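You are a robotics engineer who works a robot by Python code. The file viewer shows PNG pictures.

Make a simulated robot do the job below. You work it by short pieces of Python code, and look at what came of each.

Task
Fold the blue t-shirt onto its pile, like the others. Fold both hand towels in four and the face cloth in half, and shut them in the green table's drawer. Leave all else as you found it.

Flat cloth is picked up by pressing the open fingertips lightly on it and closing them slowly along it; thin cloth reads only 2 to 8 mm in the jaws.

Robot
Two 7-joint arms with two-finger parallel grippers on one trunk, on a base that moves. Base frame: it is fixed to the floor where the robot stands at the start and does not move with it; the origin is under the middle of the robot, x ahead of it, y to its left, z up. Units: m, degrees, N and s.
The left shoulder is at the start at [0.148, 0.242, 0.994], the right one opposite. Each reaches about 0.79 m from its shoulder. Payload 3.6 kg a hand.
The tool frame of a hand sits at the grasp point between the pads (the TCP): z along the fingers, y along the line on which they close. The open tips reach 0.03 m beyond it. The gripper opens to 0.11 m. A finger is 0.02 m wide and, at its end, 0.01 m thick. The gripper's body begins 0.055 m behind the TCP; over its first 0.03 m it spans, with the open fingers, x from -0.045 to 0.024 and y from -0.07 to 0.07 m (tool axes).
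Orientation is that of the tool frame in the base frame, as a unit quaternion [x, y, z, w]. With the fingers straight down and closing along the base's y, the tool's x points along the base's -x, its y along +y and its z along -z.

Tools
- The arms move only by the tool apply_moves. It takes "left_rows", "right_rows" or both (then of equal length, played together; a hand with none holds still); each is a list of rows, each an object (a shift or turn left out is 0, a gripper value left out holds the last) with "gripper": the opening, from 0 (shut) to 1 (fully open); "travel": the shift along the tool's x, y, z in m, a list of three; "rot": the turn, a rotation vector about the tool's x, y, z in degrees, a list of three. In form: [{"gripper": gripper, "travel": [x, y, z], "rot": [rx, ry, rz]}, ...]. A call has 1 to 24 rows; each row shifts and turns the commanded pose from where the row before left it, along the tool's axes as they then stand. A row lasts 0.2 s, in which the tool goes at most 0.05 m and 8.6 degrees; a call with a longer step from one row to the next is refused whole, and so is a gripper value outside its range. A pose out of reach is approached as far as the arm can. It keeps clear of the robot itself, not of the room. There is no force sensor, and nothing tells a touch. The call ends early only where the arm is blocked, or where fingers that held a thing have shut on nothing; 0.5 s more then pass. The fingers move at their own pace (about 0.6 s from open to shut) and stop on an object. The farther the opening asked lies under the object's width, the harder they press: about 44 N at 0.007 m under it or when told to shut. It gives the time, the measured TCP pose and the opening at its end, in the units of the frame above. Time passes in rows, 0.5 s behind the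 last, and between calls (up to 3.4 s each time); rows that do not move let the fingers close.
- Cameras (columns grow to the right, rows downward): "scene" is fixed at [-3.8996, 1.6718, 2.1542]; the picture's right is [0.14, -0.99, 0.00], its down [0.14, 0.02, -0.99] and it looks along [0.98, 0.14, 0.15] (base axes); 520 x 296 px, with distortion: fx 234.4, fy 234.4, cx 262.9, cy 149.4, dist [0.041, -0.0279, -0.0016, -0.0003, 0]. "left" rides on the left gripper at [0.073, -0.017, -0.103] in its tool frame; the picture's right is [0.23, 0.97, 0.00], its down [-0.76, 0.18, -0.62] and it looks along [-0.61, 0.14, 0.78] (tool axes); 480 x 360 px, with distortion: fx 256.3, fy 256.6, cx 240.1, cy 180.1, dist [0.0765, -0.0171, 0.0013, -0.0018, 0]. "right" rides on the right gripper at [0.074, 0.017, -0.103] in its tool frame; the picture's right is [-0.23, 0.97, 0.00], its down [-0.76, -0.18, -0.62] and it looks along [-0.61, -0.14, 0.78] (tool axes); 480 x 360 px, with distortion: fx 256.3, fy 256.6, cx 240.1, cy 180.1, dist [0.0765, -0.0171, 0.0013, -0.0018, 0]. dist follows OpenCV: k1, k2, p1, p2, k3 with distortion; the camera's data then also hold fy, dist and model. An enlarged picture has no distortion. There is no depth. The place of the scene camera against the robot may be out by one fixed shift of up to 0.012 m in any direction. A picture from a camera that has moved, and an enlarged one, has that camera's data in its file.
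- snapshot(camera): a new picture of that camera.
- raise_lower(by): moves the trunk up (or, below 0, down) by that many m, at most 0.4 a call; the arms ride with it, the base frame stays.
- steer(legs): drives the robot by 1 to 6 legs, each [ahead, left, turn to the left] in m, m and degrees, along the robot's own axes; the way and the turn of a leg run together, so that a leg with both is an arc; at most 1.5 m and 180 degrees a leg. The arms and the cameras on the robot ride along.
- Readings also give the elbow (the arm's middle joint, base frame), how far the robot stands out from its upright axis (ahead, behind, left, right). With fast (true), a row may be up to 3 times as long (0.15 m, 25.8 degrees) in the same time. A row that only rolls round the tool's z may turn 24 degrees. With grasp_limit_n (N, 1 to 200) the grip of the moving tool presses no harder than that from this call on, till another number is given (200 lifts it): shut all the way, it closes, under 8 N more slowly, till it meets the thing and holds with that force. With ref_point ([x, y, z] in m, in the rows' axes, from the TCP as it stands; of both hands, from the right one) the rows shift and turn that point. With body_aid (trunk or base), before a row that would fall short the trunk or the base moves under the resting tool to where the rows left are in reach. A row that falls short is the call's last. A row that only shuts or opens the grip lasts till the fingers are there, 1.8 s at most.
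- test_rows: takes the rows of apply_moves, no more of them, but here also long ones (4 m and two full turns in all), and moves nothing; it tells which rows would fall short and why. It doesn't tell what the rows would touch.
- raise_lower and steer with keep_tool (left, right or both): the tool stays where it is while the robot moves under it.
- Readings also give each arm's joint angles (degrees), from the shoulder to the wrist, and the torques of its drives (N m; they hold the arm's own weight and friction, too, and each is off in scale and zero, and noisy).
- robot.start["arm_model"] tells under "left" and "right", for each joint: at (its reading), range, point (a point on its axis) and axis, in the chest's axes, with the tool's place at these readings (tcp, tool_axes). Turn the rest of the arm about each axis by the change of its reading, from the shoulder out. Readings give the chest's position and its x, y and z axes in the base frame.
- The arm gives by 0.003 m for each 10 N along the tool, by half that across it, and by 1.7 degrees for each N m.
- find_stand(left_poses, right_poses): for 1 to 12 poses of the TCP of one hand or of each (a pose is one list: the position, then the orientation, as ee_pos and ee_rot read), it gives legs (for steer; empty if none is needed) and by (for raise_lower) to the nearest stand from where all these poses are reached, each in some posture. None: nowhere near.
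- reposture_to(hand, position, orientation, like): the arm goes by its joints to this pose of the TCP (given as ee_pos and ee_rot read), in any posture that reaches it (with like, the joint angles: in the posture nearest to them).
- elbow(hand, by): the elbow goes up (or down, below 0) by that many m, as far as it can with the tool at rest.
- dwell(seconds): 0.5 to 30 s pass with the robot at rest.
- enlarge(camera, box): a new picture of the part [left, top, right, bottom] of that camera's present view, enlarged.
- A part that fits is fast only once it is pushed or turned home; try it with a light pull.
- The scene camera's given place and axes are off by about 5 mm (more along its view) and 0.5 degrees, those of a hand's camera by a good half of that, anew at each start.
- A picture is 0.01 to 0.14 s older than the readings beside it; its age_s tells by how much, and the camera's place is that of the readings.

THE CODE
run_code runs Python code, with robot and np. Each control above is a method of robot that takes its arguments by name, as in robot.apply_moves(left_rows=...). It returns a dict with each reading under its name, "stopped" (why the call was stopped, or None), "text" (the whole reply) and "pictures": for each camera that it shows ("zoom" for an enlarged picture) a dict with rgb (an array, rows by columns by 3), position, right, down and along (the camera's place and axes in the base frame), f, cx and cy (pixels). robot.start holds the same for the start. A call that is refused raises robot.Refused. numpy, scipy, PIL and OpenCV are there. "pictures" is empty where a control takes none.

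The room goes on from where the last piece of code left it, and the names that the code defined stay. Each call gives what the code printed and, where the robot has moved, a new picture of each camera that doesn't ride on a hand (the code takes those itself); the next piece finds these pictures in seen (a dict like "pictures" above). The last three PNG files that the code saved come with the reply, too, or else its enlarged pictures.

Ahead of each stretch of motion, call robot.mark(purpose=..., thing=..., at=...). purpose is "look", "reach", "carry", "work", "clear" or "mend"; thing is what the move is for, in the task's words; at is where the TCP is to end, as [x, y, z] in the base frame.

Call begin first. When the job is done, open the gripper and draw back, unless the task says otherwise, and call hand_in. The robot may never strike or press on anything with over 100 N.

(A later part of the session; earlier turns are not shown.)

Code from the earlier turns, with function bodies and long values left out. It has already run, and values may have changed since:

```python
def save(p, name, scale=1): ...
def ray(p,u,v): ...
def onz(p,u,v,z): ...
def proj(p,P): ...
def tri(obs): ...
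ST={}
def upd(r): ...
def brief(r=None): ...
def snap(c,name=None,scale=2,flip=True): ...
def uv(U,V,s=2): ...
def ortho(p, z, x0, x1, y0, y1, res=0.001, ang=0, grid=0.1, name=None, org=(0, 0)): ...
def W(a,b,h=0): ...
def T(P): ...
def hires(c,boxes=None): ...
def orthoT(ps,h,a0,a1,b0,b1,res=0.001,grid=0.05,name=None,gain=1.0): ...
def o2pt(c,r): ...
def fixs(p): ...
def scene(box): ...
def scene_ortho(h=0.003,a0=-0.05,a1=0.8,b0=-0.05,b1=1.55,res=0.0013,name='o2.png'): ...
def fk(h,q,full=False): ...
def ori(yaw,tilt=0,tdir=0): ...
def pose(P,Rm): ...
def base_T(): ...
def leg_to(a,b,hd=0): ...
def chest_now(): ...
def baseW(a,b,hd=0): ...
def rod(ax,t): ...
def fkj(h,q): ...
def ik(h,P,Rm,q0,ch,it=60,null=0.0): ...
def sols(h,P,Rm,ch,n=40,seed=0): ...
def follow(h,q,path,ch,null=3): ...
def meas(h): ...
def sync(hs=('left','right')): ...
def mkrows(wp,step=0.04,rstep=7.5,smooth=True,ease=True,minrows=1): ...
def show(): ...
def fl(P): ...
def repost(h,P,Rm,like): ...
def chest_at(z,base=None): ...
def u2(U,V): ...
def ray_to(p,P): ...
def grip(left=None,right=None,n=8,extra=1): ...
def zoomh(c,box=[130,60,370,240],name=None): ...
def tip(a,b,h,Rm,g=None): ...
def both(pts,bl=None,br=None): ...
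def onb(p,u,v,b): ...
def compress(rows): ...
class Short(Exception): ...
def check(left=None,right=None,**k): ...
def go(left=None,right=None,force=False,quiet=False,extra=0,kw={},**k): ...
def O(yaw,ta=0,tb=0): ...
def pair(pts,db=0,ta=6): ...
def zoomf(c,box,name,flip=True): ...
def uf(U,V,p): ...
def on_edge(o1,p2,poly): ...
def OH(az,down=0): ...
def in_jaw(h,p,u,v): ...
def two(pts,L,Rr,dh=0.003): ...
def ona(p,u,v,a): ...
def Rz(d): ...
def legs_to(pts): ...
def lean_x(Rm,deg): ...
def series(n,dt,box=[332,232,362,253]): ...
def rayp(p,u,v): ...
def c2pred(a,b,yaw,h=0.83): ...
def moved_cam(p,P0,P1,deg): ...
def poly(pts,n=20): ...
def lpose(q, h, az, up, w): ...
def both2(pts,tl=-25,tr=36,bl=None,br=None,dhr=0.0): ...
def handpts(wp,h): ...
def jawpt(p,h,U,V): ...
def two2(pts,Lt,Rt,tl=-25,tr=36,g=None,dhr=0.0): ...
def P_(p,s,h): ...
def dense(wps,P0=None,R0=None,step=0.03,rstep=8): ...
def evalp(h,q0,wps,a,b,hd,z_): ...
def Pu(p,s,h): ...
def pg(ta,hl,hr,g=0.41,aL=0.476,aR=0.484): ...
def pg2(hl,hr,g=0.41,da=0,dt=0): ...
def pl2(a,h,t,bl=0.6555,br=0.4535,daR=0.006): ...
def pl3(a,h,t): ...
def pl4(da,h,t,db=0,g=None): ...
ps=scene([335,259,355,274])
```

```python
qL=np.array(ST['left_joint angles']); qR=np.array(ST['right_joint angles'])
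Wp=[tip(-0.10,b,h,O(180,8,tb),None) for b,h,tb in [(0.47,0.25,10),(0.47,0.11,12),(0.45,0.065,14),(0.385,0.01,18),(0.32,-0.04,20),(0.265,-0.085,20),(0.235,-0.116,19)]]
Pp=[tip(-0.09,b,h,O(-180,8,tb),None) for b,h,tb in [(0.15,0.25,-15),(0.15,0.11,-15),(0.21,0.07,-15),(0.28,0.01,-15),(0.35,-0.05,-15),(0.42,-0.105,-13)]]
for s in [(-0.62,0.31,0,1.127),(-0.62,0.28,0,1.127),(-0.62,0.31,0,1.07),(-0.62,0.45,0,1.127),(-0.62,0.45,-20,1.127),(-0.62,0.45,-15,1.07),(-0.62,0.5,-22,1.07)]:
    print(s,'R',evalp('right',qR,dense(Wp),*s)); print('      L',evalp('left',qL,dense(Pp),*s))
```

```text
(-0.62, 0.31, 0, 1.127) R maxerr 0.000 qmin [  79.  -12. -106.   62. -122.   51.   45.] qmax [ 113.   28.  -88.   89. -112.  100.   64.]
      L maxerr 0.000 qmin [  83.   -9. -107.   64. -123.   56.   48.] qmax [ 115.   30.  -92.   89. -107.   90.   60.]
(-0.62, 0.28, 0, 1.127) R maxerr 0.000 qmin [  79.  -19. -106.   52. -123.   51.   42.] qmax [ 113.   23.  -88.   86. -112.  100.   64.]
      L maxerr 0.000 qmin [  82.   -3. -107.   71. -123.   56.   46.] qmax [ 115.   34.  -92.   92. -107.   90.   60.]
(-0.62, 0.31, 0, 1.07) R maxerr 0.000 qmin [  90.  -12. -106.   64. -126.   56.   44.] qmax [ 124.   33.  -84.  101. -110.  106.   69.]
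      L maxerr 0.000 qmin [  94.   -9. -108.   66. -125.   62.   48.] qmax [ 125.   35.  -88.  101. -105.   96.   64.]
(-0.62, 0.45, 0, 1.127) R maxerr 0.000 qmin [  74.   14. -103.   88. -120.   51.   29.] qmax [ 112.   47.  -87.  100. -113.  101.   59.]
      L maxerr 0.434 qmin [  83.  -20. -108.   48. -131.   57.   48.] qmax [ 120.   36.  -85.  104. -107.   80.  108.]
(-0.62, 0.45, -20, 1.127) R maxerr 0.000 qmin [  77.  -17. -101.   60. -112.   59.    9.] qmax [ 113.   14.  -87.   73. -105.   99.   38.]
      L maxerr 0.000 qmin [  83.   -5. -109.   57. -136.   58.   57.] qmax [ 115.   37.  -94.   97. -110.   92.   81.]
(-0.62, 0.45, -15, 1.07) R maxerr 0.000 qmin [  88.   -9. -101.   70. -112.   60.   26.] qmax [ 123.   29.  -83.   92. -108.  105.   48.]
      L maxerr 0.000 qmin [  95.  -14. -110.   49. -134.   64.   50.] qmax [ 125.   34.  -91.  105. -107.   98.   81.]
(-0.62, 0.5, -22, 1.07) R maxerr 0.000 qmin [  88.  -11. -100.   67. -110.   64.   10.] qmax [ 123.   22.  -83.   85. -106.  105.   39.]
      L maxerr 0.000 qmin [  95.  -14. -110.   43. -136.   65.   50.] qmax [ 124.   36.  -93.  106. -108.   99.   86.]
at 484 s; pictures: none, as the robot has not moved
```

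```python
Lw=[tip(0.132,1.16,0.15,O(-180,5,-10),None),tip(0.125,1.18,0.28,O(-180,6,-5),None),tip(0.09,1.38,0.30,O(-180,8,-5),None)]
Rw=[tip(0.30,0.975,0.15,O(180,5,12),None),tip(0.29,0.985,0.27,O(180,6,8),None),tip(0.17,1.04,0.29,O(180,8,8),None)]
go(left=Lw,right=Rw,step=0.025)
pl=snap('left','l0.png',flip=False); pr=snap('right','r0.png',flip=False)
print(legs_to([(-0.60,0.82,0),(-0.635,0.31,0)]))
```

```text
left: T=[0.0855 1.3839 0.3303] cmd-meas=[ 0.3286 -1.3229 -0.705 ] mm, rot err 0.2 w=0.0083 q=[140.2, 68.0, -101.6, 115.1, -109.6, 119.0, 8.4] tq=[13.58, -5.24, 6.54, -4.01]
 right: T=[0.1659 1.0368 0.3199] cmd-meas=[-0.0745 -0.9167 -0.4811] mm, rot err 0.3 w=0.011 q=[119.5, 19.5, -83.9, 89.7, -114.7, 111.8, 36.1] tq=[14.71, 0.8, 8.84, -1.71]
 t 488.0 base [-0.3515  1.0712 -0.2   ] chest 1.1273
pic 114 left [0.3222 1.2366 1.2185]
pic 115 right [0.5008 0.8615 1.2059]
[[-0.24810719587043006, -0.2516793534956789, 0.1999999999999993], [-0.03500000000000007, -0.5099999999999999, 0.0]]
at 488 s; pictures: scene, l0.png, r0.png
```

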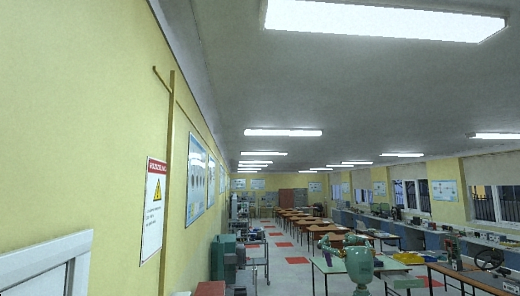

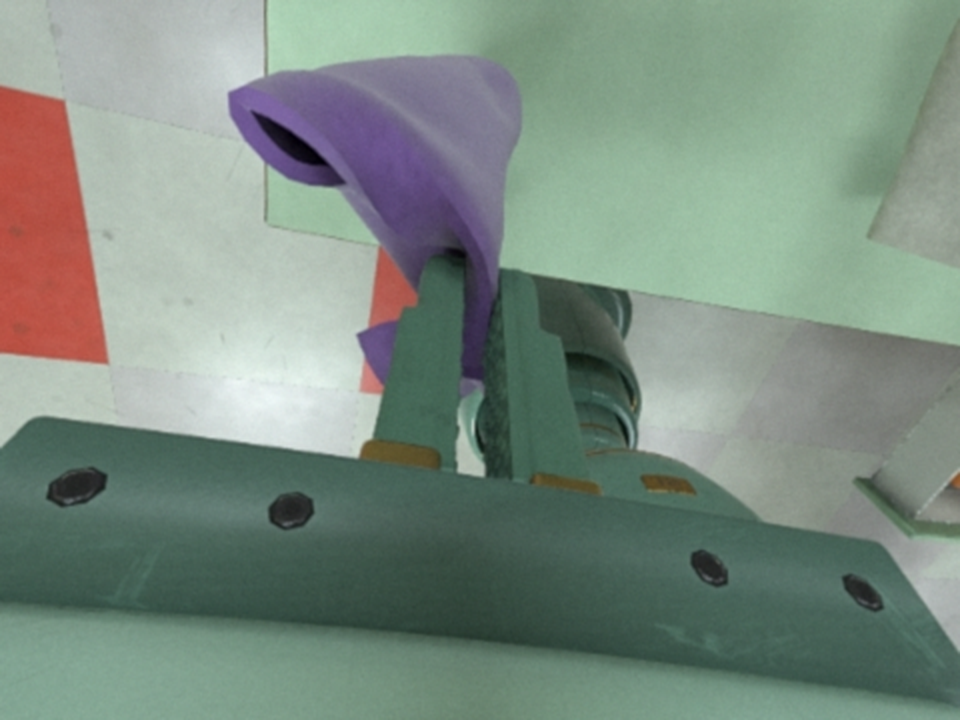

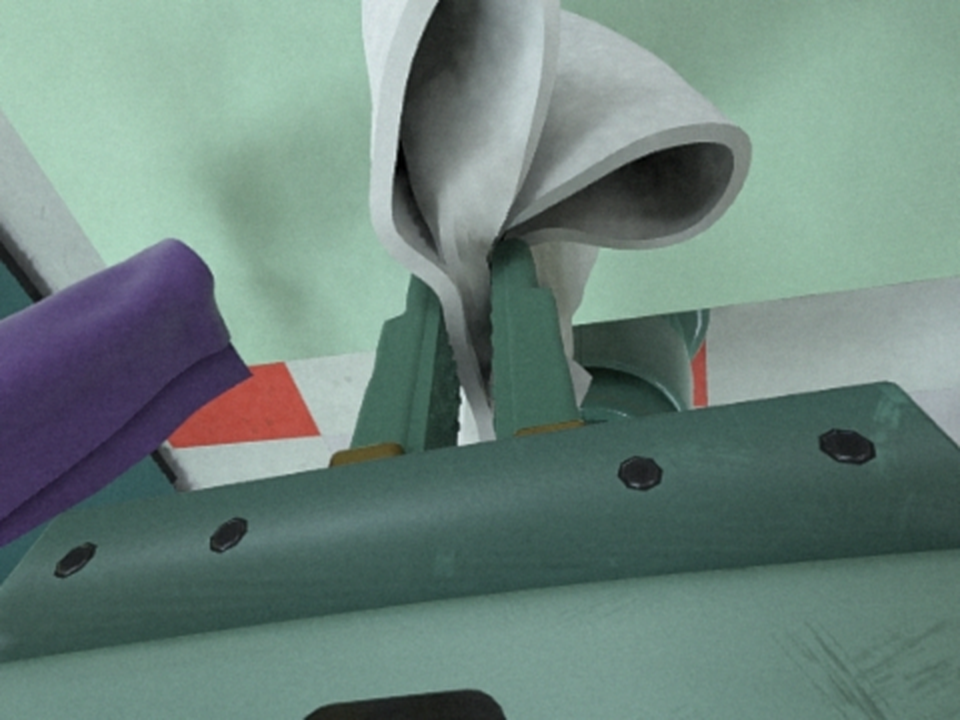

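```python
r=robot.steer(legs=legs_to([(-0.61,0.84,0),(-0.635,0.31,0)])); upd(r); print(r['stopped']); sync(); show()
pl=snap('left','l.png',flip=False); pr=snap('right','r.png',flip=False)
ps=scene([355,245,400,285]); save(ps,'s.png',2)
```

```text
None
 left: T=[-0.1968  0.6327  0.3301] cmd-meas=[0. 0. 0.] mm, rot err 0.0 w=0.0083 q=[140.2, 67.9, -101.6, 115.0, -109.7, 119.0, 8.4] tq=[12.92, -4.91, 7.02, -3.64]
 right: T=[-0.1136  0.2865  0.3198] cmd-meas=[0. 0. 0.] mm, rot err 0.0 w=0.011 q=[119.5, 19.5, -84.0, 89.9, -114.9, 111.7, 36.3] tq=[14.63, 1.48, 9.08, -1.33]
 t 497.5 base [-0.6328  0.3122  0.6   ] chest 1.1274
pic 116 left [0.2323 0.4394 1.2183]
pic 117 right [0.4131 0.0666 1.2059]
at 499 s; pictures: scene, l.png, r.png, s.png
```

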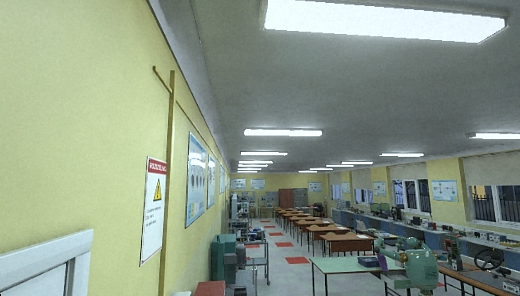

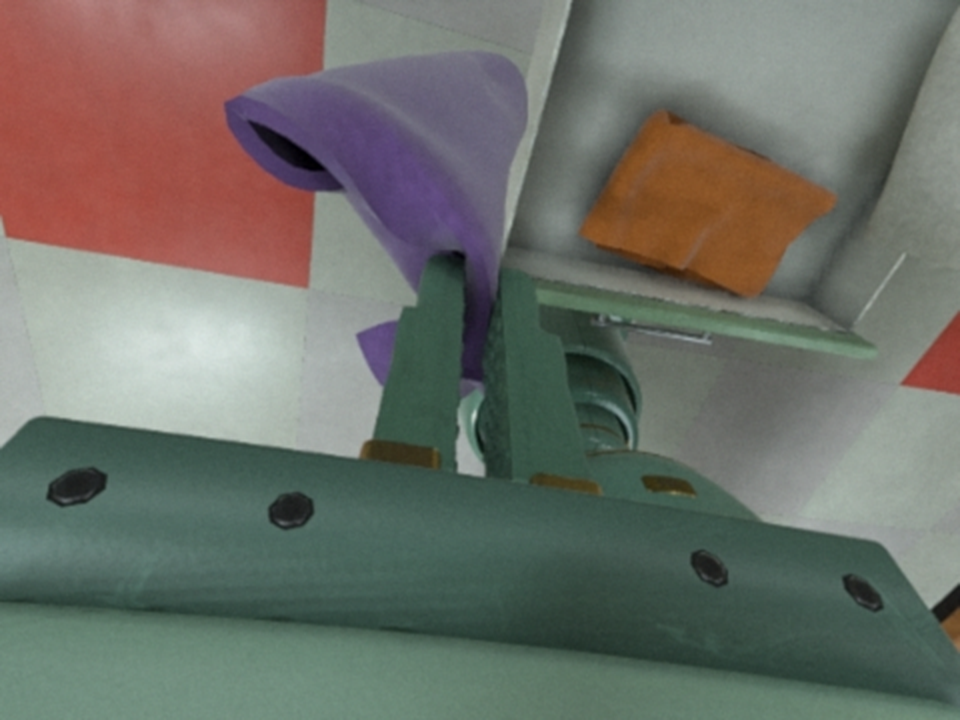

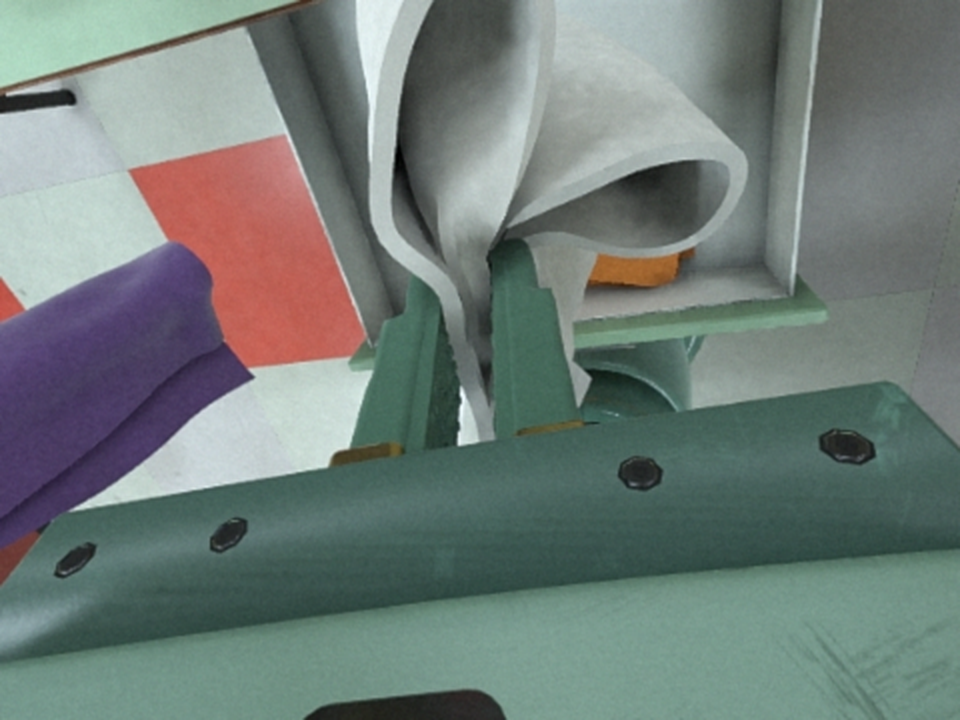

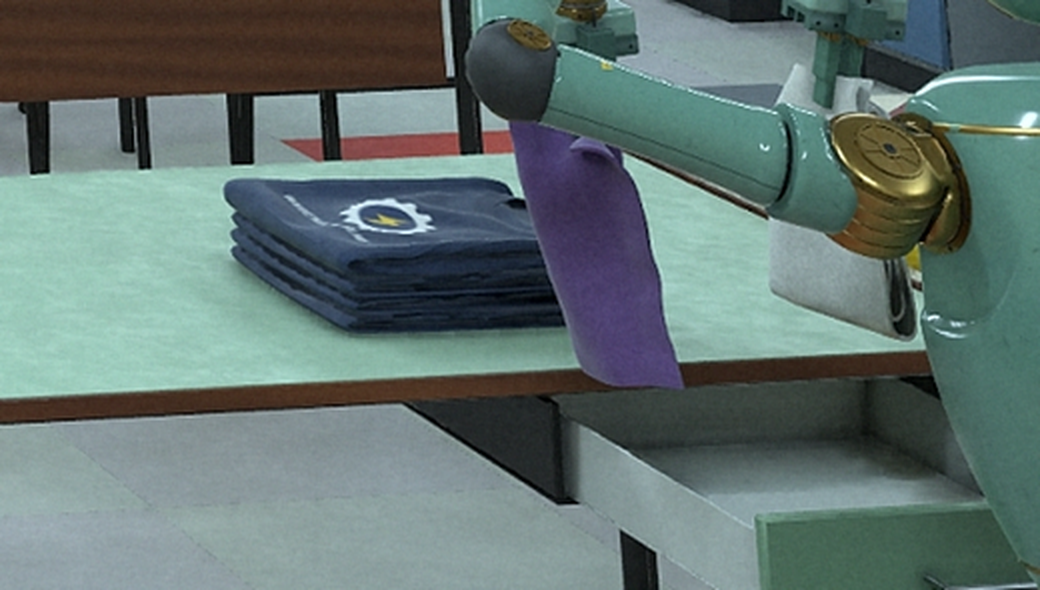

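```python
zo=zoomh('left',[280,45,430,157],'lz.png')
for s,h in [((660,112),-0.11),((835,198),-0.115),((752,296),-0.115),((582,232),-0.11),((750,152),-0.125),((790,248),-0.12)]: print(s,Pu(pl,s,h).round(3))
for s in [(770,290),(895,338),(912,335)]: print([np.round(onb(ps,*u2(*s),b),3) for b in (0.27,0.29,0.31)])
```

```text
(660, 112) [-0.146  0.406 -0.11 ]
(835, 198) [-0.185  0.165 -0.115]
(752, 296) [-0.313  0.197 -0.115]
(582, 232) [-0.276  0.442 -0.11 ]
(750, 152) [-0.161  0.283 -0.125]
(790, 248) [-0.249  0.179 -0.12 ]
[array([0.053, 0.27 , 0.052]), array([0.024, 0.29 , 0.062]), array([-0.006,  0.31 ,  0.072])]
[array([-0.152,  0.27 ,  0.068]), array([-0.18 ,  0.29 ,  0.078]), array([-0.209,  0.31 ,  0.088])]
[array([-0.18,  0.27,  0.08]), array([-0.208,  0.29 ,  0.09 ]), array([-0.236,  0.31 ,  0.1  ])]
at 500 s; pictures: lz.png
```

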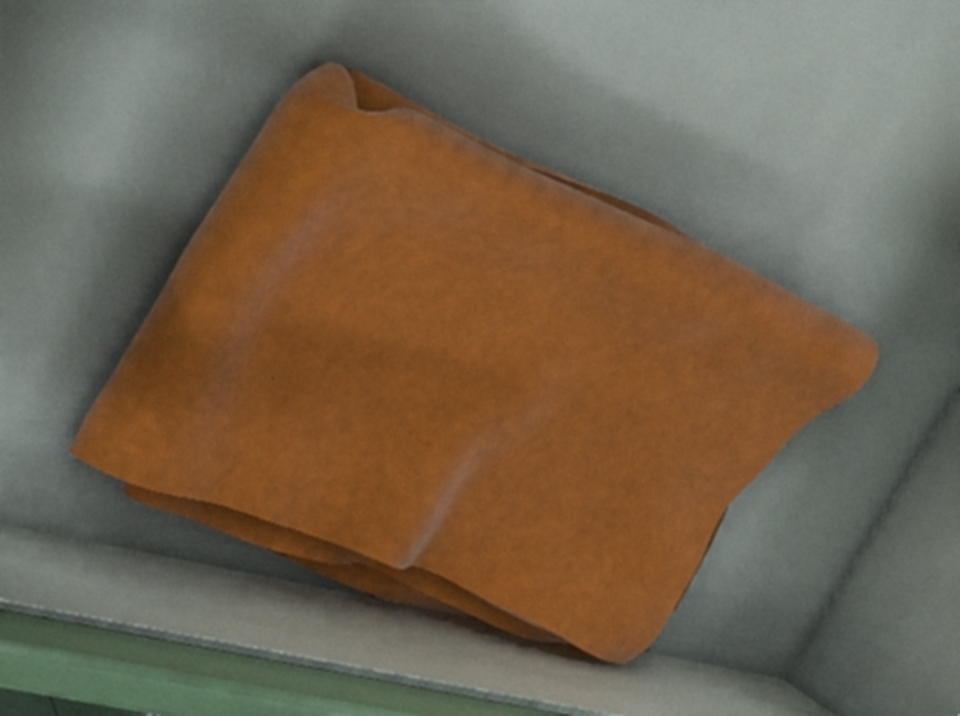

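```python
go(right=[tip(-0.118,0.40,0.27,O(183,8,10),None),tip(-0.118,0.462,0.20,O(185,8,11),None),tip(-0.112,0.468,0.105,O(185,14,12),None)],step=0.03,extra=3)
pl=snap('left','l.png',flip=False); 
ps=scene([365,258,395,281]); save(ps,'s.png',2)
zo=zoomh('left',[260,0,440,135],'lz.png')
```

```text
left: T=[-0.1967  0.6332  0.3302] cmd-meas=[-0.1227 -0.4847 -0.1   ] mm, rot err 0.0 w=0.0083 q=[140.0, 67.9, -101.7, 115.1, -109.7, 118.9, 8.5] tq=[13.25, -5.14, 6.83, -3.49]
 right: T=[-0.1198  0.4627  0.1331] cmd-meas=[ 0.5911 -0.7907  0.3728] mm, rot err 0.4 w=0.0109 q=[98.4, -6.6, -91.9, 75.8, -131.9, 88.3, 55.5] tq=[15.63, -0.06, 9.35, 0.7]
 t 502.9 base [-0.6327  0.3124  0.6   ] chest 1.1279
pic 118 left [0.2321 0.4399 1.2182]
at 504 s; pictures: scene, l.png, s.png, lz.png
```

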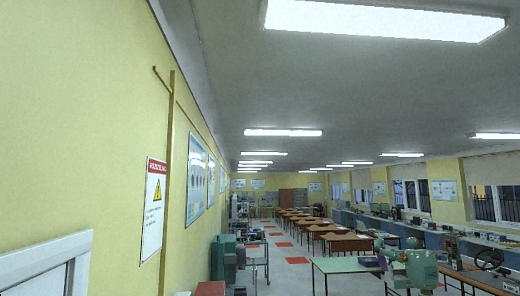

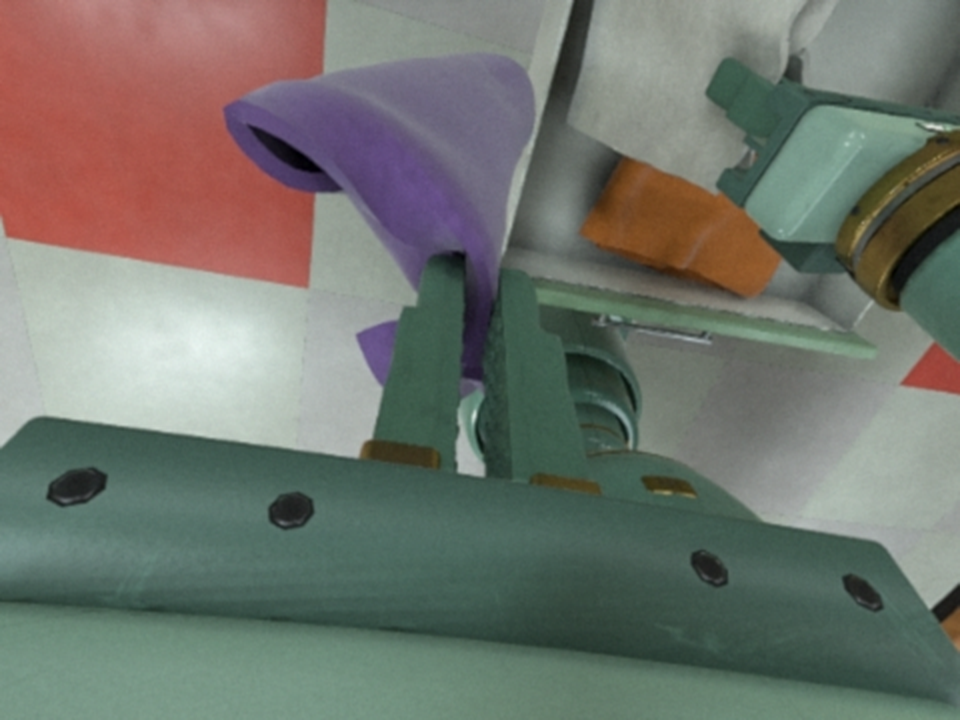

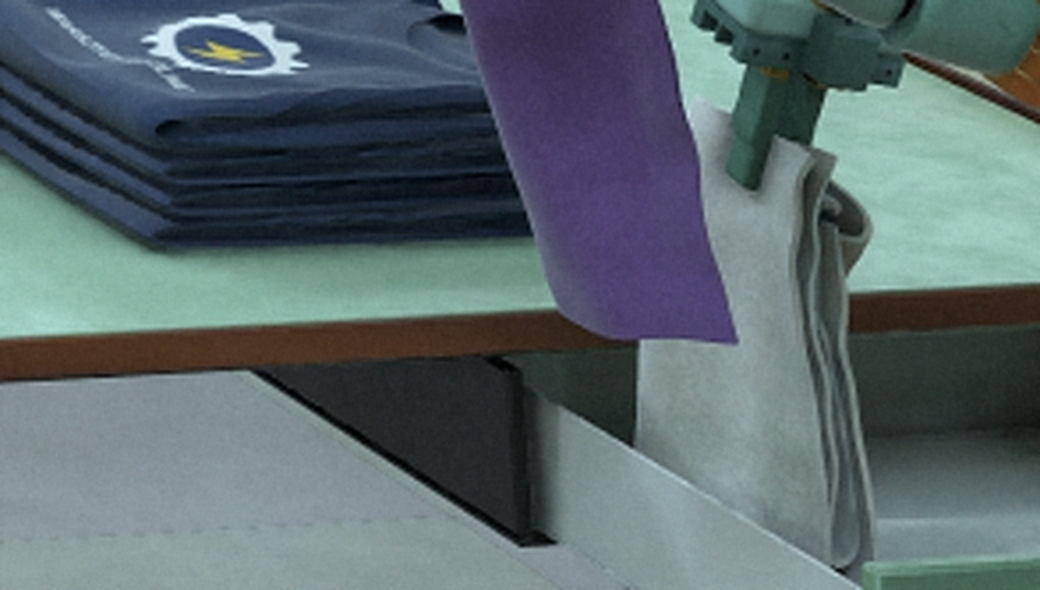

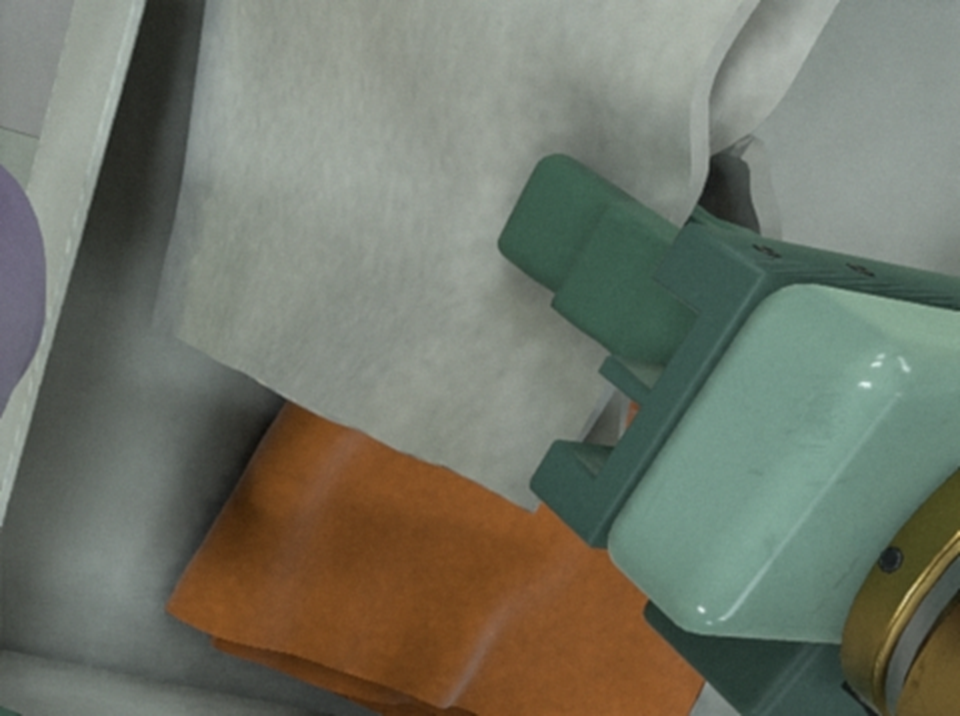

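```python
for h in (-0.10,-0.115,-0.13): print(h,Pu(pl,(566,122),h).round(3),Pu(pl,(592,3),h).round(3))
print(T(tri([(pl,*u2(566,122)),(ps,*u2(835,570))])[0]).round(3),tri([(pl,*u2(566,122)),(ps,*u2(835,570))])[1])
```

```text
-0.1 [-0.174  0.5   -0.1  ] [-0.081  0.508 -0.1  ]
-0.115 [-0.175  0.496 -0.115] [-0.08   0.504 -0.115]
-0.13 [-0.176  0.491 -0.13 ] [-0.078  0.5   -0.13 ]
[-0.178  0.493 -0.093] [0.009481957022615081, 0.009481957022615048]
at 504 s; pictures: none, as the robot has not moved
```

```python
Wp=[tip(a,b,h,O(y,ta,tb),None) for a,b,h,y,ta,tb in [(-0.098,0.462,0.095,184,20,12),(-0.095,0.44,0.06,183,18,14),(-0.09,0.39,0.012,182,15,18),(-0.086,0.33,-0.04,181,13,20),(-0.083,0.278,-0.082,180,11,22)]]
print(handpts(Wp[-1],'right'),handpts(tip(-0.083,0.245,-0.12,O(180,11,22),None),'right'))
go(right=Wp,step=0.025)
pl=snap('left','l.png',flip=False); pr=snap('right','r.png',flip=False)
zo=zoomh('left',[260,0,440,135],'lz.png')
```

```text
{'cam': array([-0.036,  0.208,  0.046]), 'body_minh': np.float64(-0.039), 'body_b': (np.float64(0.169), np.float64(0.315))} {'cam': array([-0.036,  0.175,  0.008]), 'body_minh': np.float64(-0.077), 'body_b': (np.float64(0.136), np.float64(0.282))}
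 left: T=[-0.1967  0.6331  0.3303] cmd-meas=[-0.0981 -0.3878 -0.2   ] mm, rot err 0.0 w=0.0083 q=[140.1, 67.9, -101.7, 115.1, -109.7, 118.9, 8.5] tq=[12.81, -5.52, 6.83, -3.39]
 right: T=[-0.0889  0.2681 -0.055 ] cmd-meas=[ 0.1268 -1.1189  0.3045] mm, rot err 0.1 w=0.0107 q=[73.6, 25.6, -91.0, 83.8, -130.0, 58.5, 48.6] tq=[14.08, 0.55, 8.35, 2.31]
 t 509.0 base [-0.6327  0.3124  0.6   ] chest 1.1279
pic 119 left [0.2322 0.4399 1.2182]
pic 120 right [0.4424 0.0263 0.8227]
at 509 s; pictures: scene, l.png, r.png, lz.png
```

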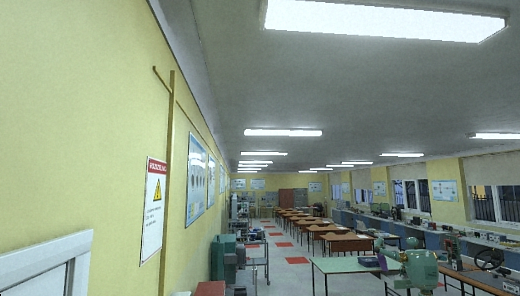

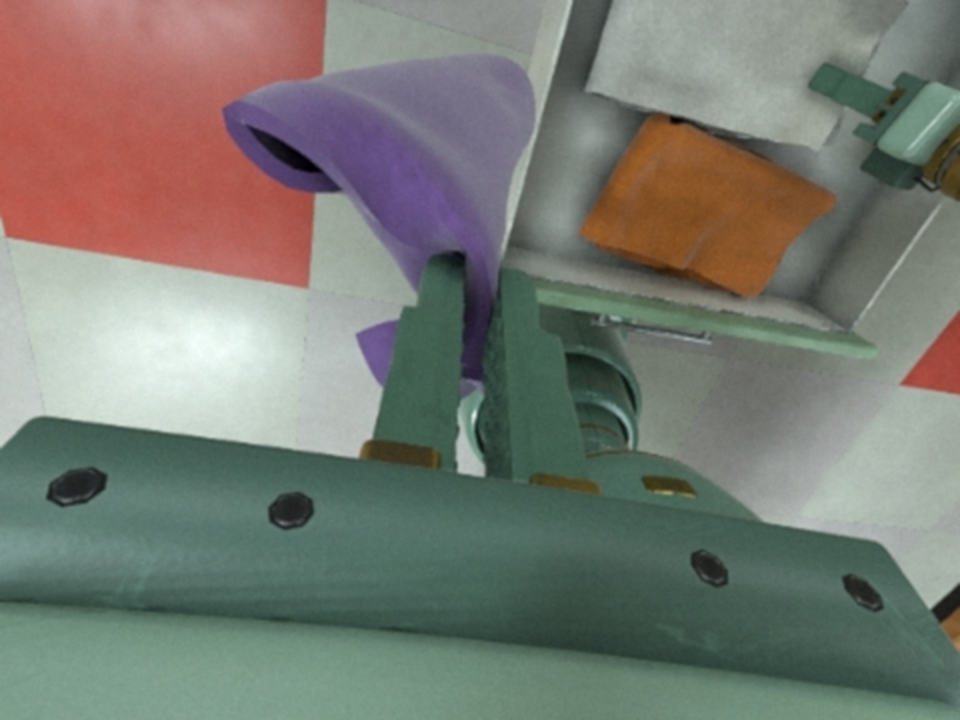

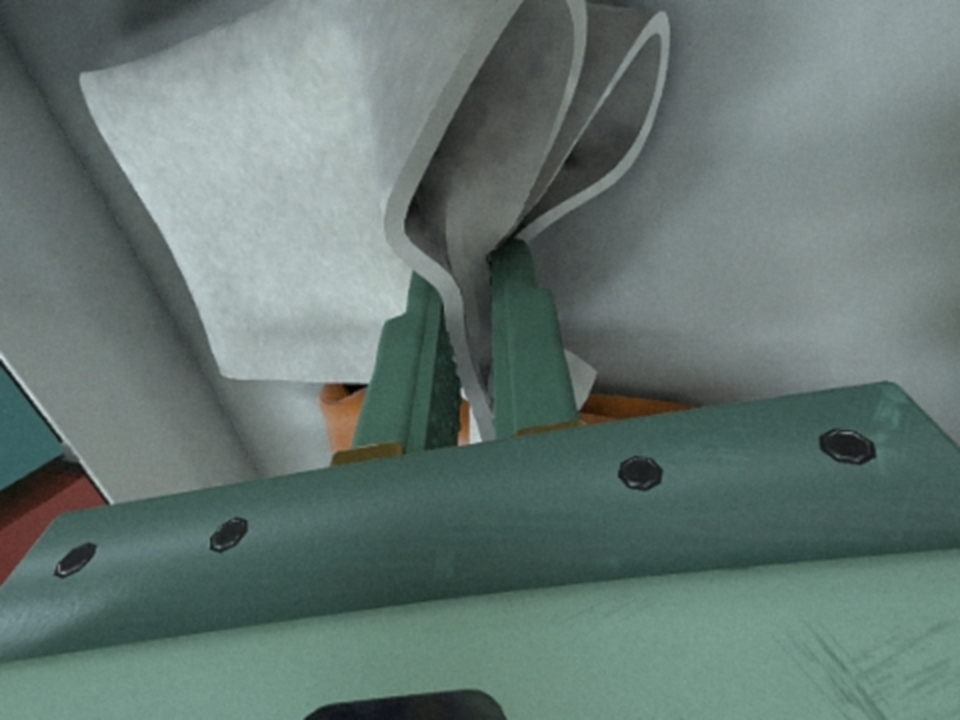

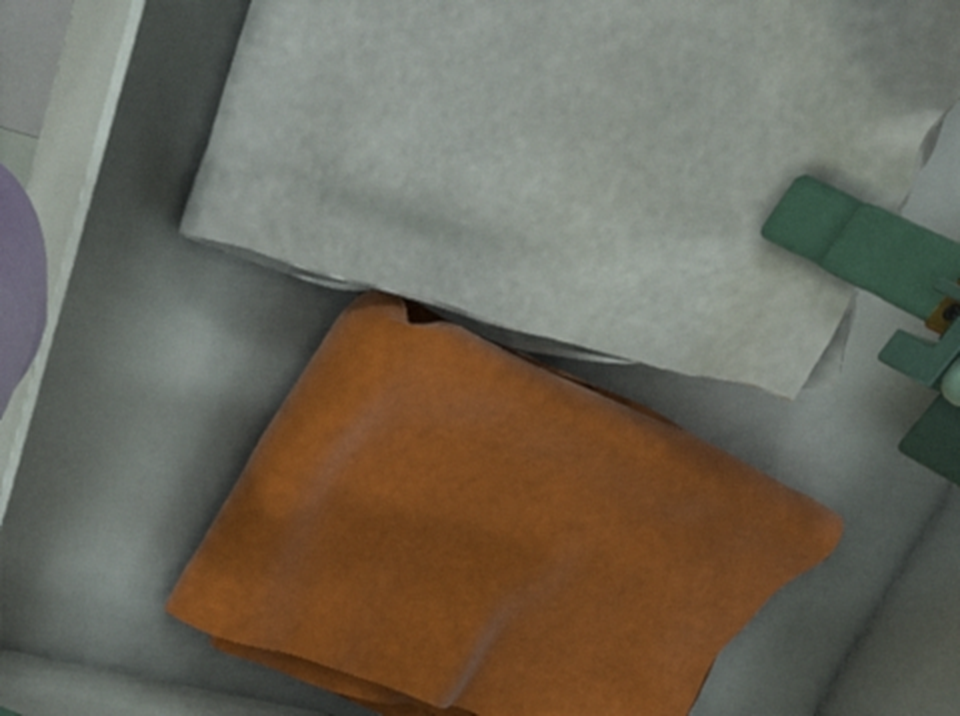

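```python
go(right=[tip(-0.081,0.252,-0.119,O(180,11,20),None)],step=0.02,quiet=True)
robot.mark(purpose='clear',thing='white hand towel',at=W(-0.11,0.20,0.0).tolist())
go(right=[tip(-0.081,0.245,-0.117,O(180,11,16),0.3)],minrows=3,ease=False,quiet=True)
w=[tip(-0.081,0.225,-0.113,O(180,11,10),0.3),tip(-0.081,0.192,-0.112,O(180,11,5),0.3),tip(-0.09,0.18,-0.07,O(180,11,5),0.3),tip(-0.13,0.16,-0.01,O(180,12,12),0.3)]
print([handpts(x,'right') for x in w])
go(right=w,step=0.02)
pl=snap('left','l.png',flip=False); pr=snap('right','r.png',flip=False)
ps=scene([372,263,402,286]); save(ps,'s.png',2)
```

```text
[{'cam': array([-0.034,  0.183,  0.027]), 'body_minh': np.float64(-0.051), 'body_b': (np.float64(0.136), np.float64(0.281))}, {'cam': array([-0.034,  0.162,  0.031]), 'body_minh': np.float64(-0.044), 'body_b': (np.float64(0.112), np.float64(0.255))}, {'cam': array([-0.043,  0.15 ,  0.073]), 'body_minh': np.float64(-0.002), 'body_b': (np.float64(0.1), np.float64(0.243))}, {'cam': array([-0.085,  0.113,  0.129]), 'body_minh': np.float64(0.048), 'body_b': (np.float64(0.067), np.float64(0.213))}]
 left: T=[-0.1967  0.6332  0.3302] cmd-meas=[-0.1227 -0.4847 -0.1   ] mm, rot err 0.0 w=0.0083 q=[140.1, 67.9, -101.6, 115.0, -109.7, 119.0, 8.5] tq=[13.34, -5.78, 6.84, -3.64]
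 right: T=[-0.1364  0.1549  0.0181] cmd-meas=[ 0.1349 -0.9866  0.6032] mm, rot err 0.3 w=0.0328 q=[85.4, 46.5, -97.0, 110.6, -135.0, 71.6, 51.3] tq=[12.32, 1.32, 9.42, 2.22]
 t 513.7 base [-0.6327  0.3124  0.6   ] chest 1.1276
pic 121 left [0.2322 0.4399 1.2181]
pic 122 right [ 0.4174 -0.0783  0.9055]
at 514 s; pictures: scene, l.png, r.png, s.png
```

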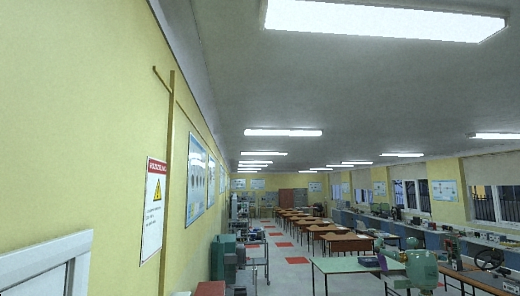

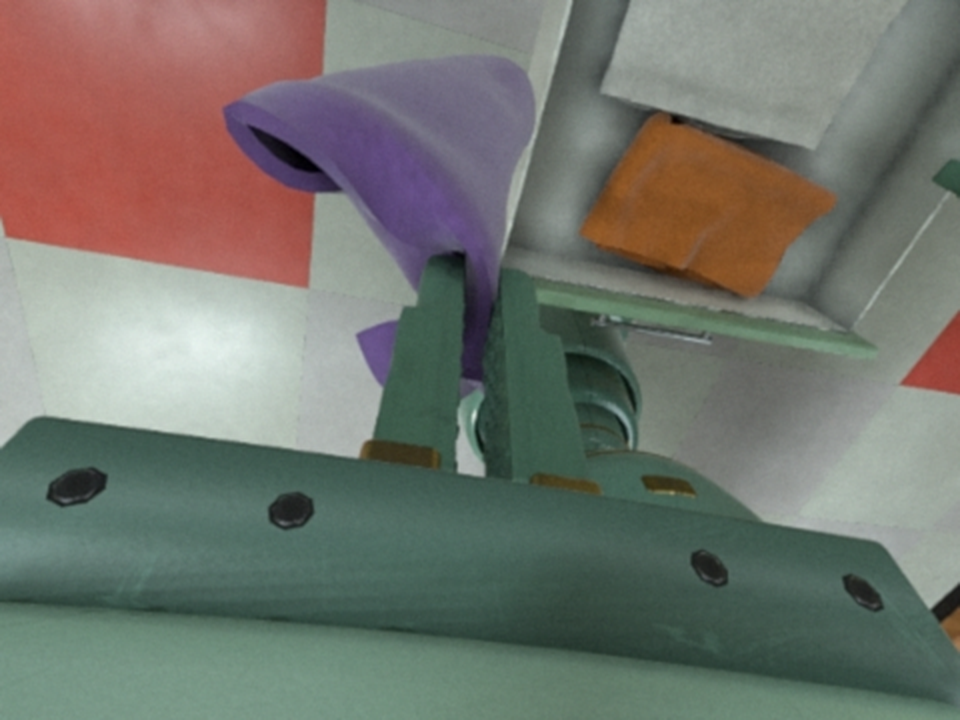

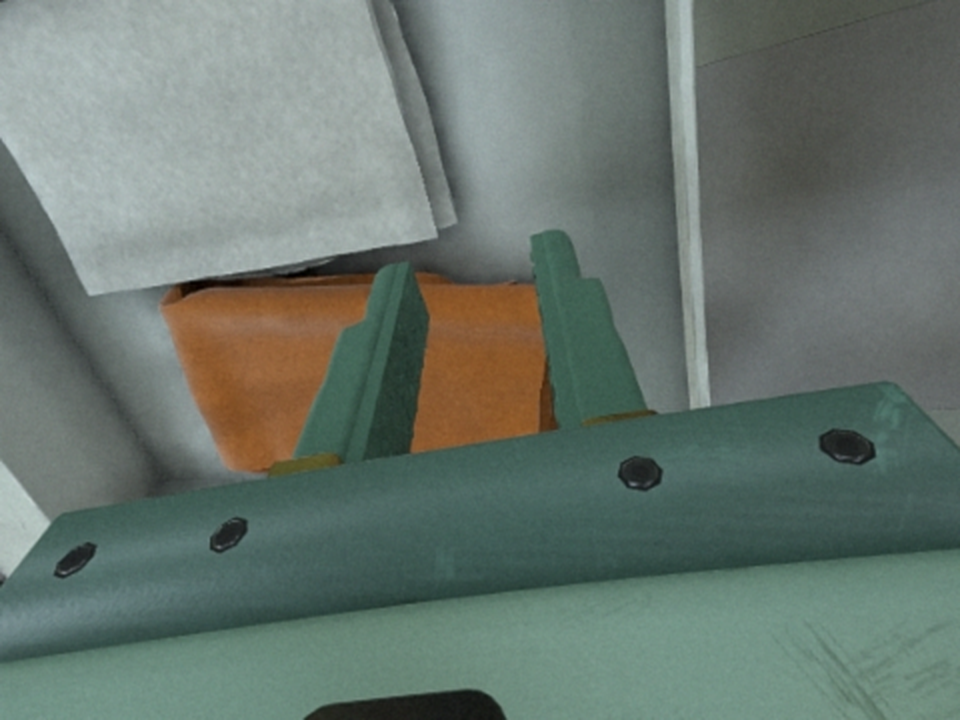

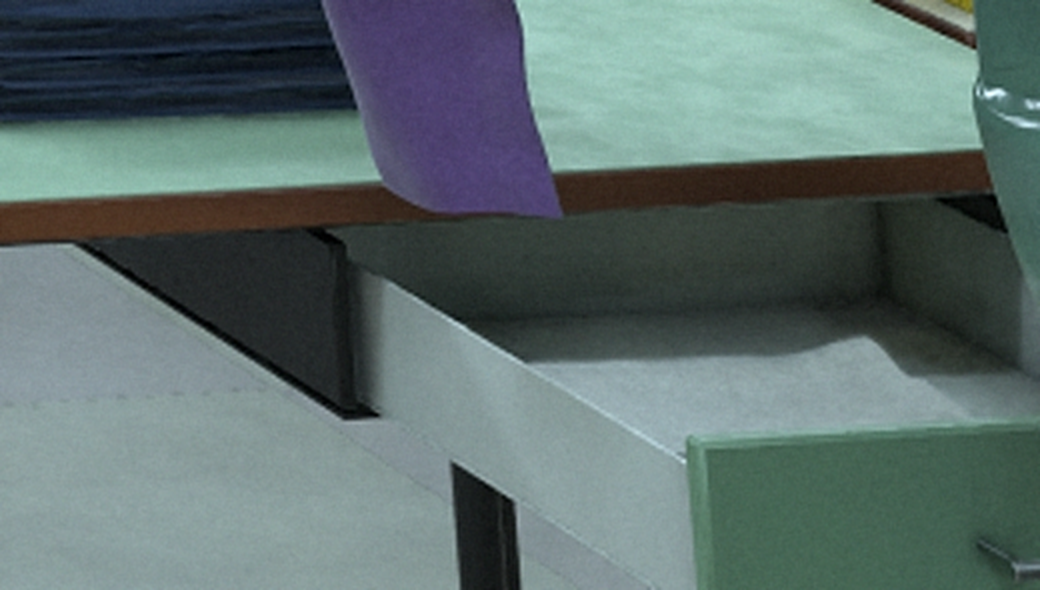

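```python
robot.mark(purpose='carry',thing='face cloth',at=W(-0.08,0.444,-0.10).tolist())
Rw=[tip(-0.20,0.06,0.04,O(145,12,14),0.3),tip(-0.25,0.02,0.04,O(105,10,12),0.3),tip(-0.25,0.02,0.04,O(105,10,12),0.3)]
Lw=[tip(-0.15,0.50,0.28,O(-180,8,-8),None),tip(-0.11,0.28,0.24,O(-178,10,-12),None),tip(-0.10,0.175,0.15,O(-176,12,-15),None)]
print(check(left=Lw,right=Rw))
go(left=Lw,right=Rw,step=0.03,extra=4)
pl=snap('left','l.png',flip=False); pr=snap('right','r.png')
ps=scene([372,255,402,280]); save(ps,'s.png',2)
```

```text
every row is in reach
 left: T=[-0.1064  0.1825  0.1781] cmd-meas=[0.1513 0.1216 0.2445] mm, rot err 0.3 w=0.0083 q=[107.3, -4.6, -94.6, 74.6, -116.5, 83.0, 61.8] tq=[21.66, 0.41, 7.62, -1.18]
 right: T=[-0.2549  0.0147  0.0684] cmd-meas=[-0.3211 -0.8169  0.4986] mm, rot err 0.2 w=0.0328 q=[76.5, 83.9, -85.1, 135.3, -127.9, 73.2, 109.5] tq=[6.31, 4.5, 7.76, 2.04]
 t 518.1 base [-0.6327  0.3124  0.6   ] chest 1.1273
pic 123 left [0.416  0.0456 1.0623]
pic 124 right [ 0.2866 -0.3122  0.9295]
at 519 s; pictures: scene, l.png, r.png, s.png
```

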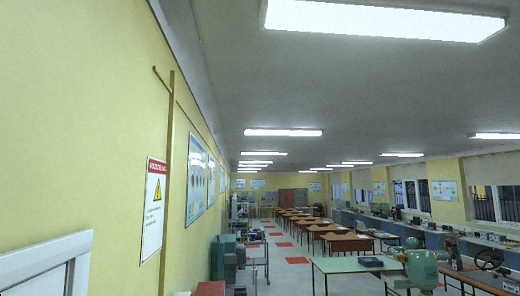

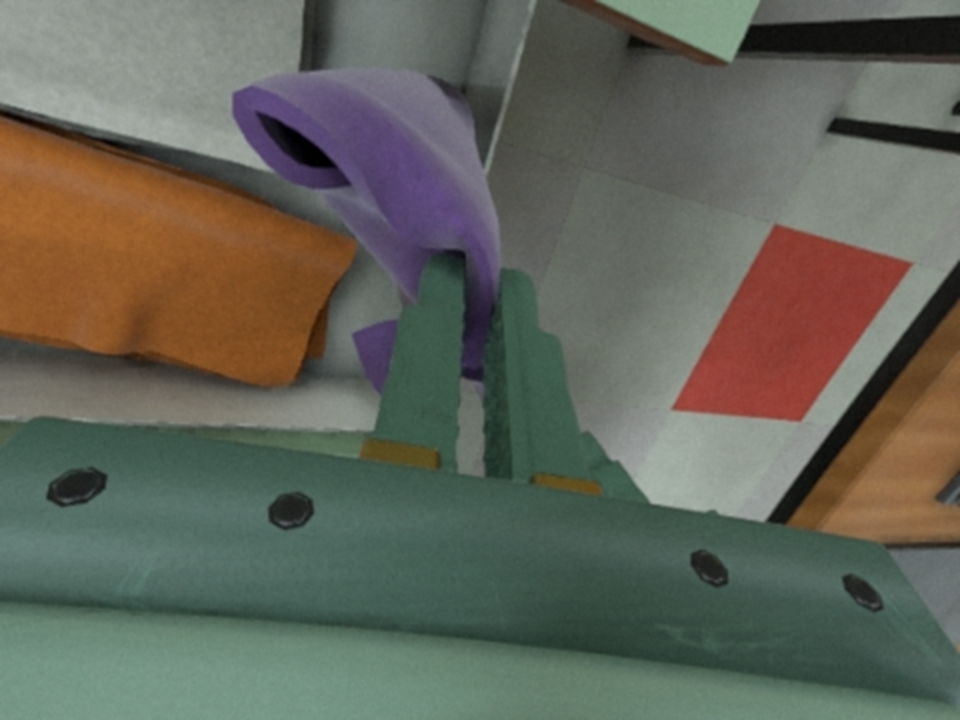

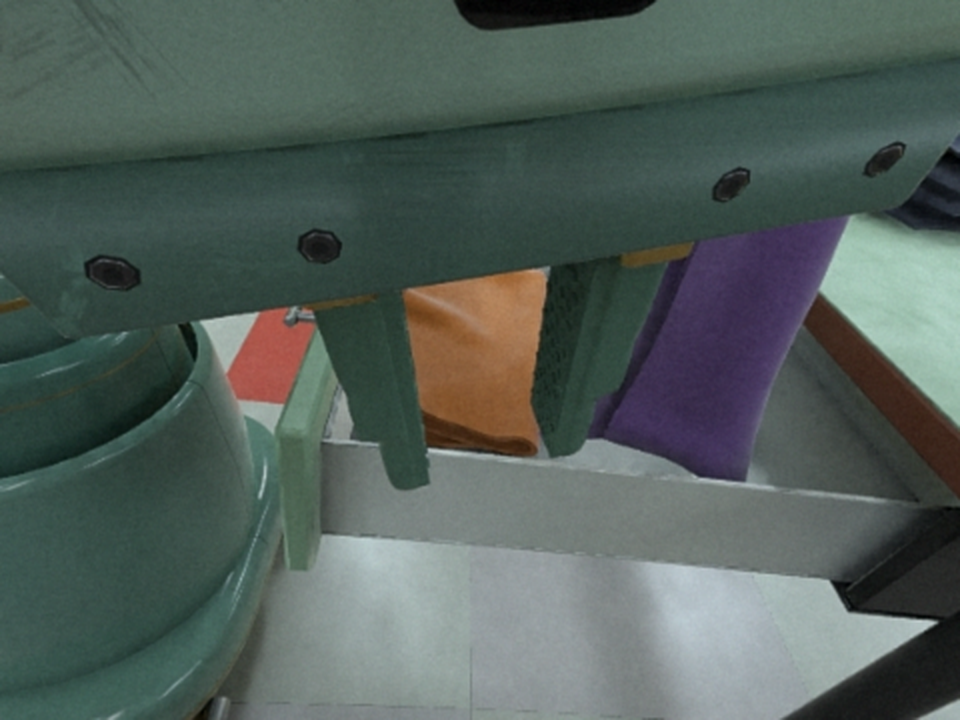

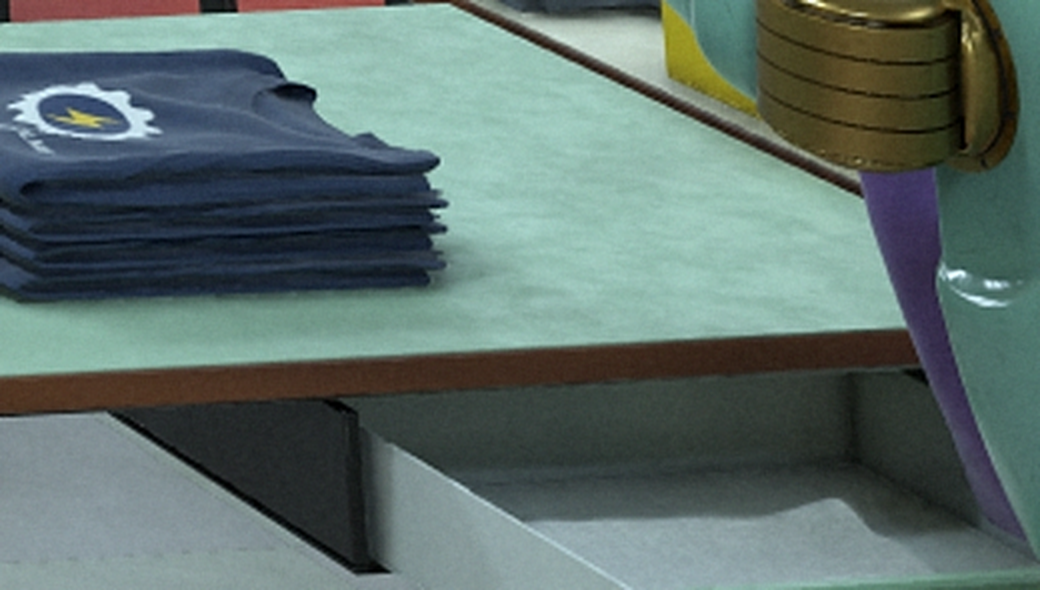

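```python
for s in [(604,437),(588,437),(660,457),(747,478),(800,330),(848,218)]: print(s,[np.round(onb(pr,*uf(*s,pr),b),3) for b in (0.14,0.17,0.2)])
for s,h in [((272,172),-0.122),((300,60),-0.122),((305,3),-0.12),((315,3),-0.125),((2,100),-0.12),((357,243),-0.112),((324,357),-0.125),((290,385),-0.11)]: print(s,Pu(pl,s,h).round(3))
zr=zoomf('right',[195,110,295,185],'rz.png'); zl=zoomh('left',[80,100,200,200],'lz.png')
```

```text
(604, 437) [array([-0.147,  0.14 , -0.079]), array([-0.131,  0.17 , -0.11 ]), array([-0.114,  0.2  , -0.141])]
(588, 437) [array([-0.157,  0.14 , -0.081]), array([-0.142,  0.17 , -0.112]), array([-0.127,  0.2  , -0.144])]
(660, 457) [array([-0.105,  0.14 , -0.091]), array([-0.083,  0.17 , -0.124]), array([-0.06 ,  0.2  , -0.157])]
(747, 478) [array([-0.04 ,  0.14 , -0.101]), array([-0.009,  0.17 , -0.135]), array([ 0.022,  0.2  , -0.17 ])]
(800, 330) [array([-0.075,  0.14 ,  0.019]), array([-0.049,  0.17 ,  0.001]), array([-0.022,  0.2  , -0.017])]
(848, 218) [array([-0.09 ,  0.14 ,  0.079]), array([-0.066,  0.17 ,  0.069]), array([-0.041,  0.2  ,  0.059])]
(272, 172) [-0.141  0.231 -0.122]
(300, 60) [-0.068  0.221 -0.122]
(305, 3) [-0.038  0.222 -0.12 ]
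(315, 3) [-0.036  0.216 -0.125]
(2, 100) [-0.138  0.369 -0.12 ]
(357, 243) [-0.175  0.168 -0.112]
(324, 357) [-0.285  0.175 -0.125]
(290, 385) [-0.307  0.2   -0.11 ]
at 520 s; pictures: rz.png, lz.png
```

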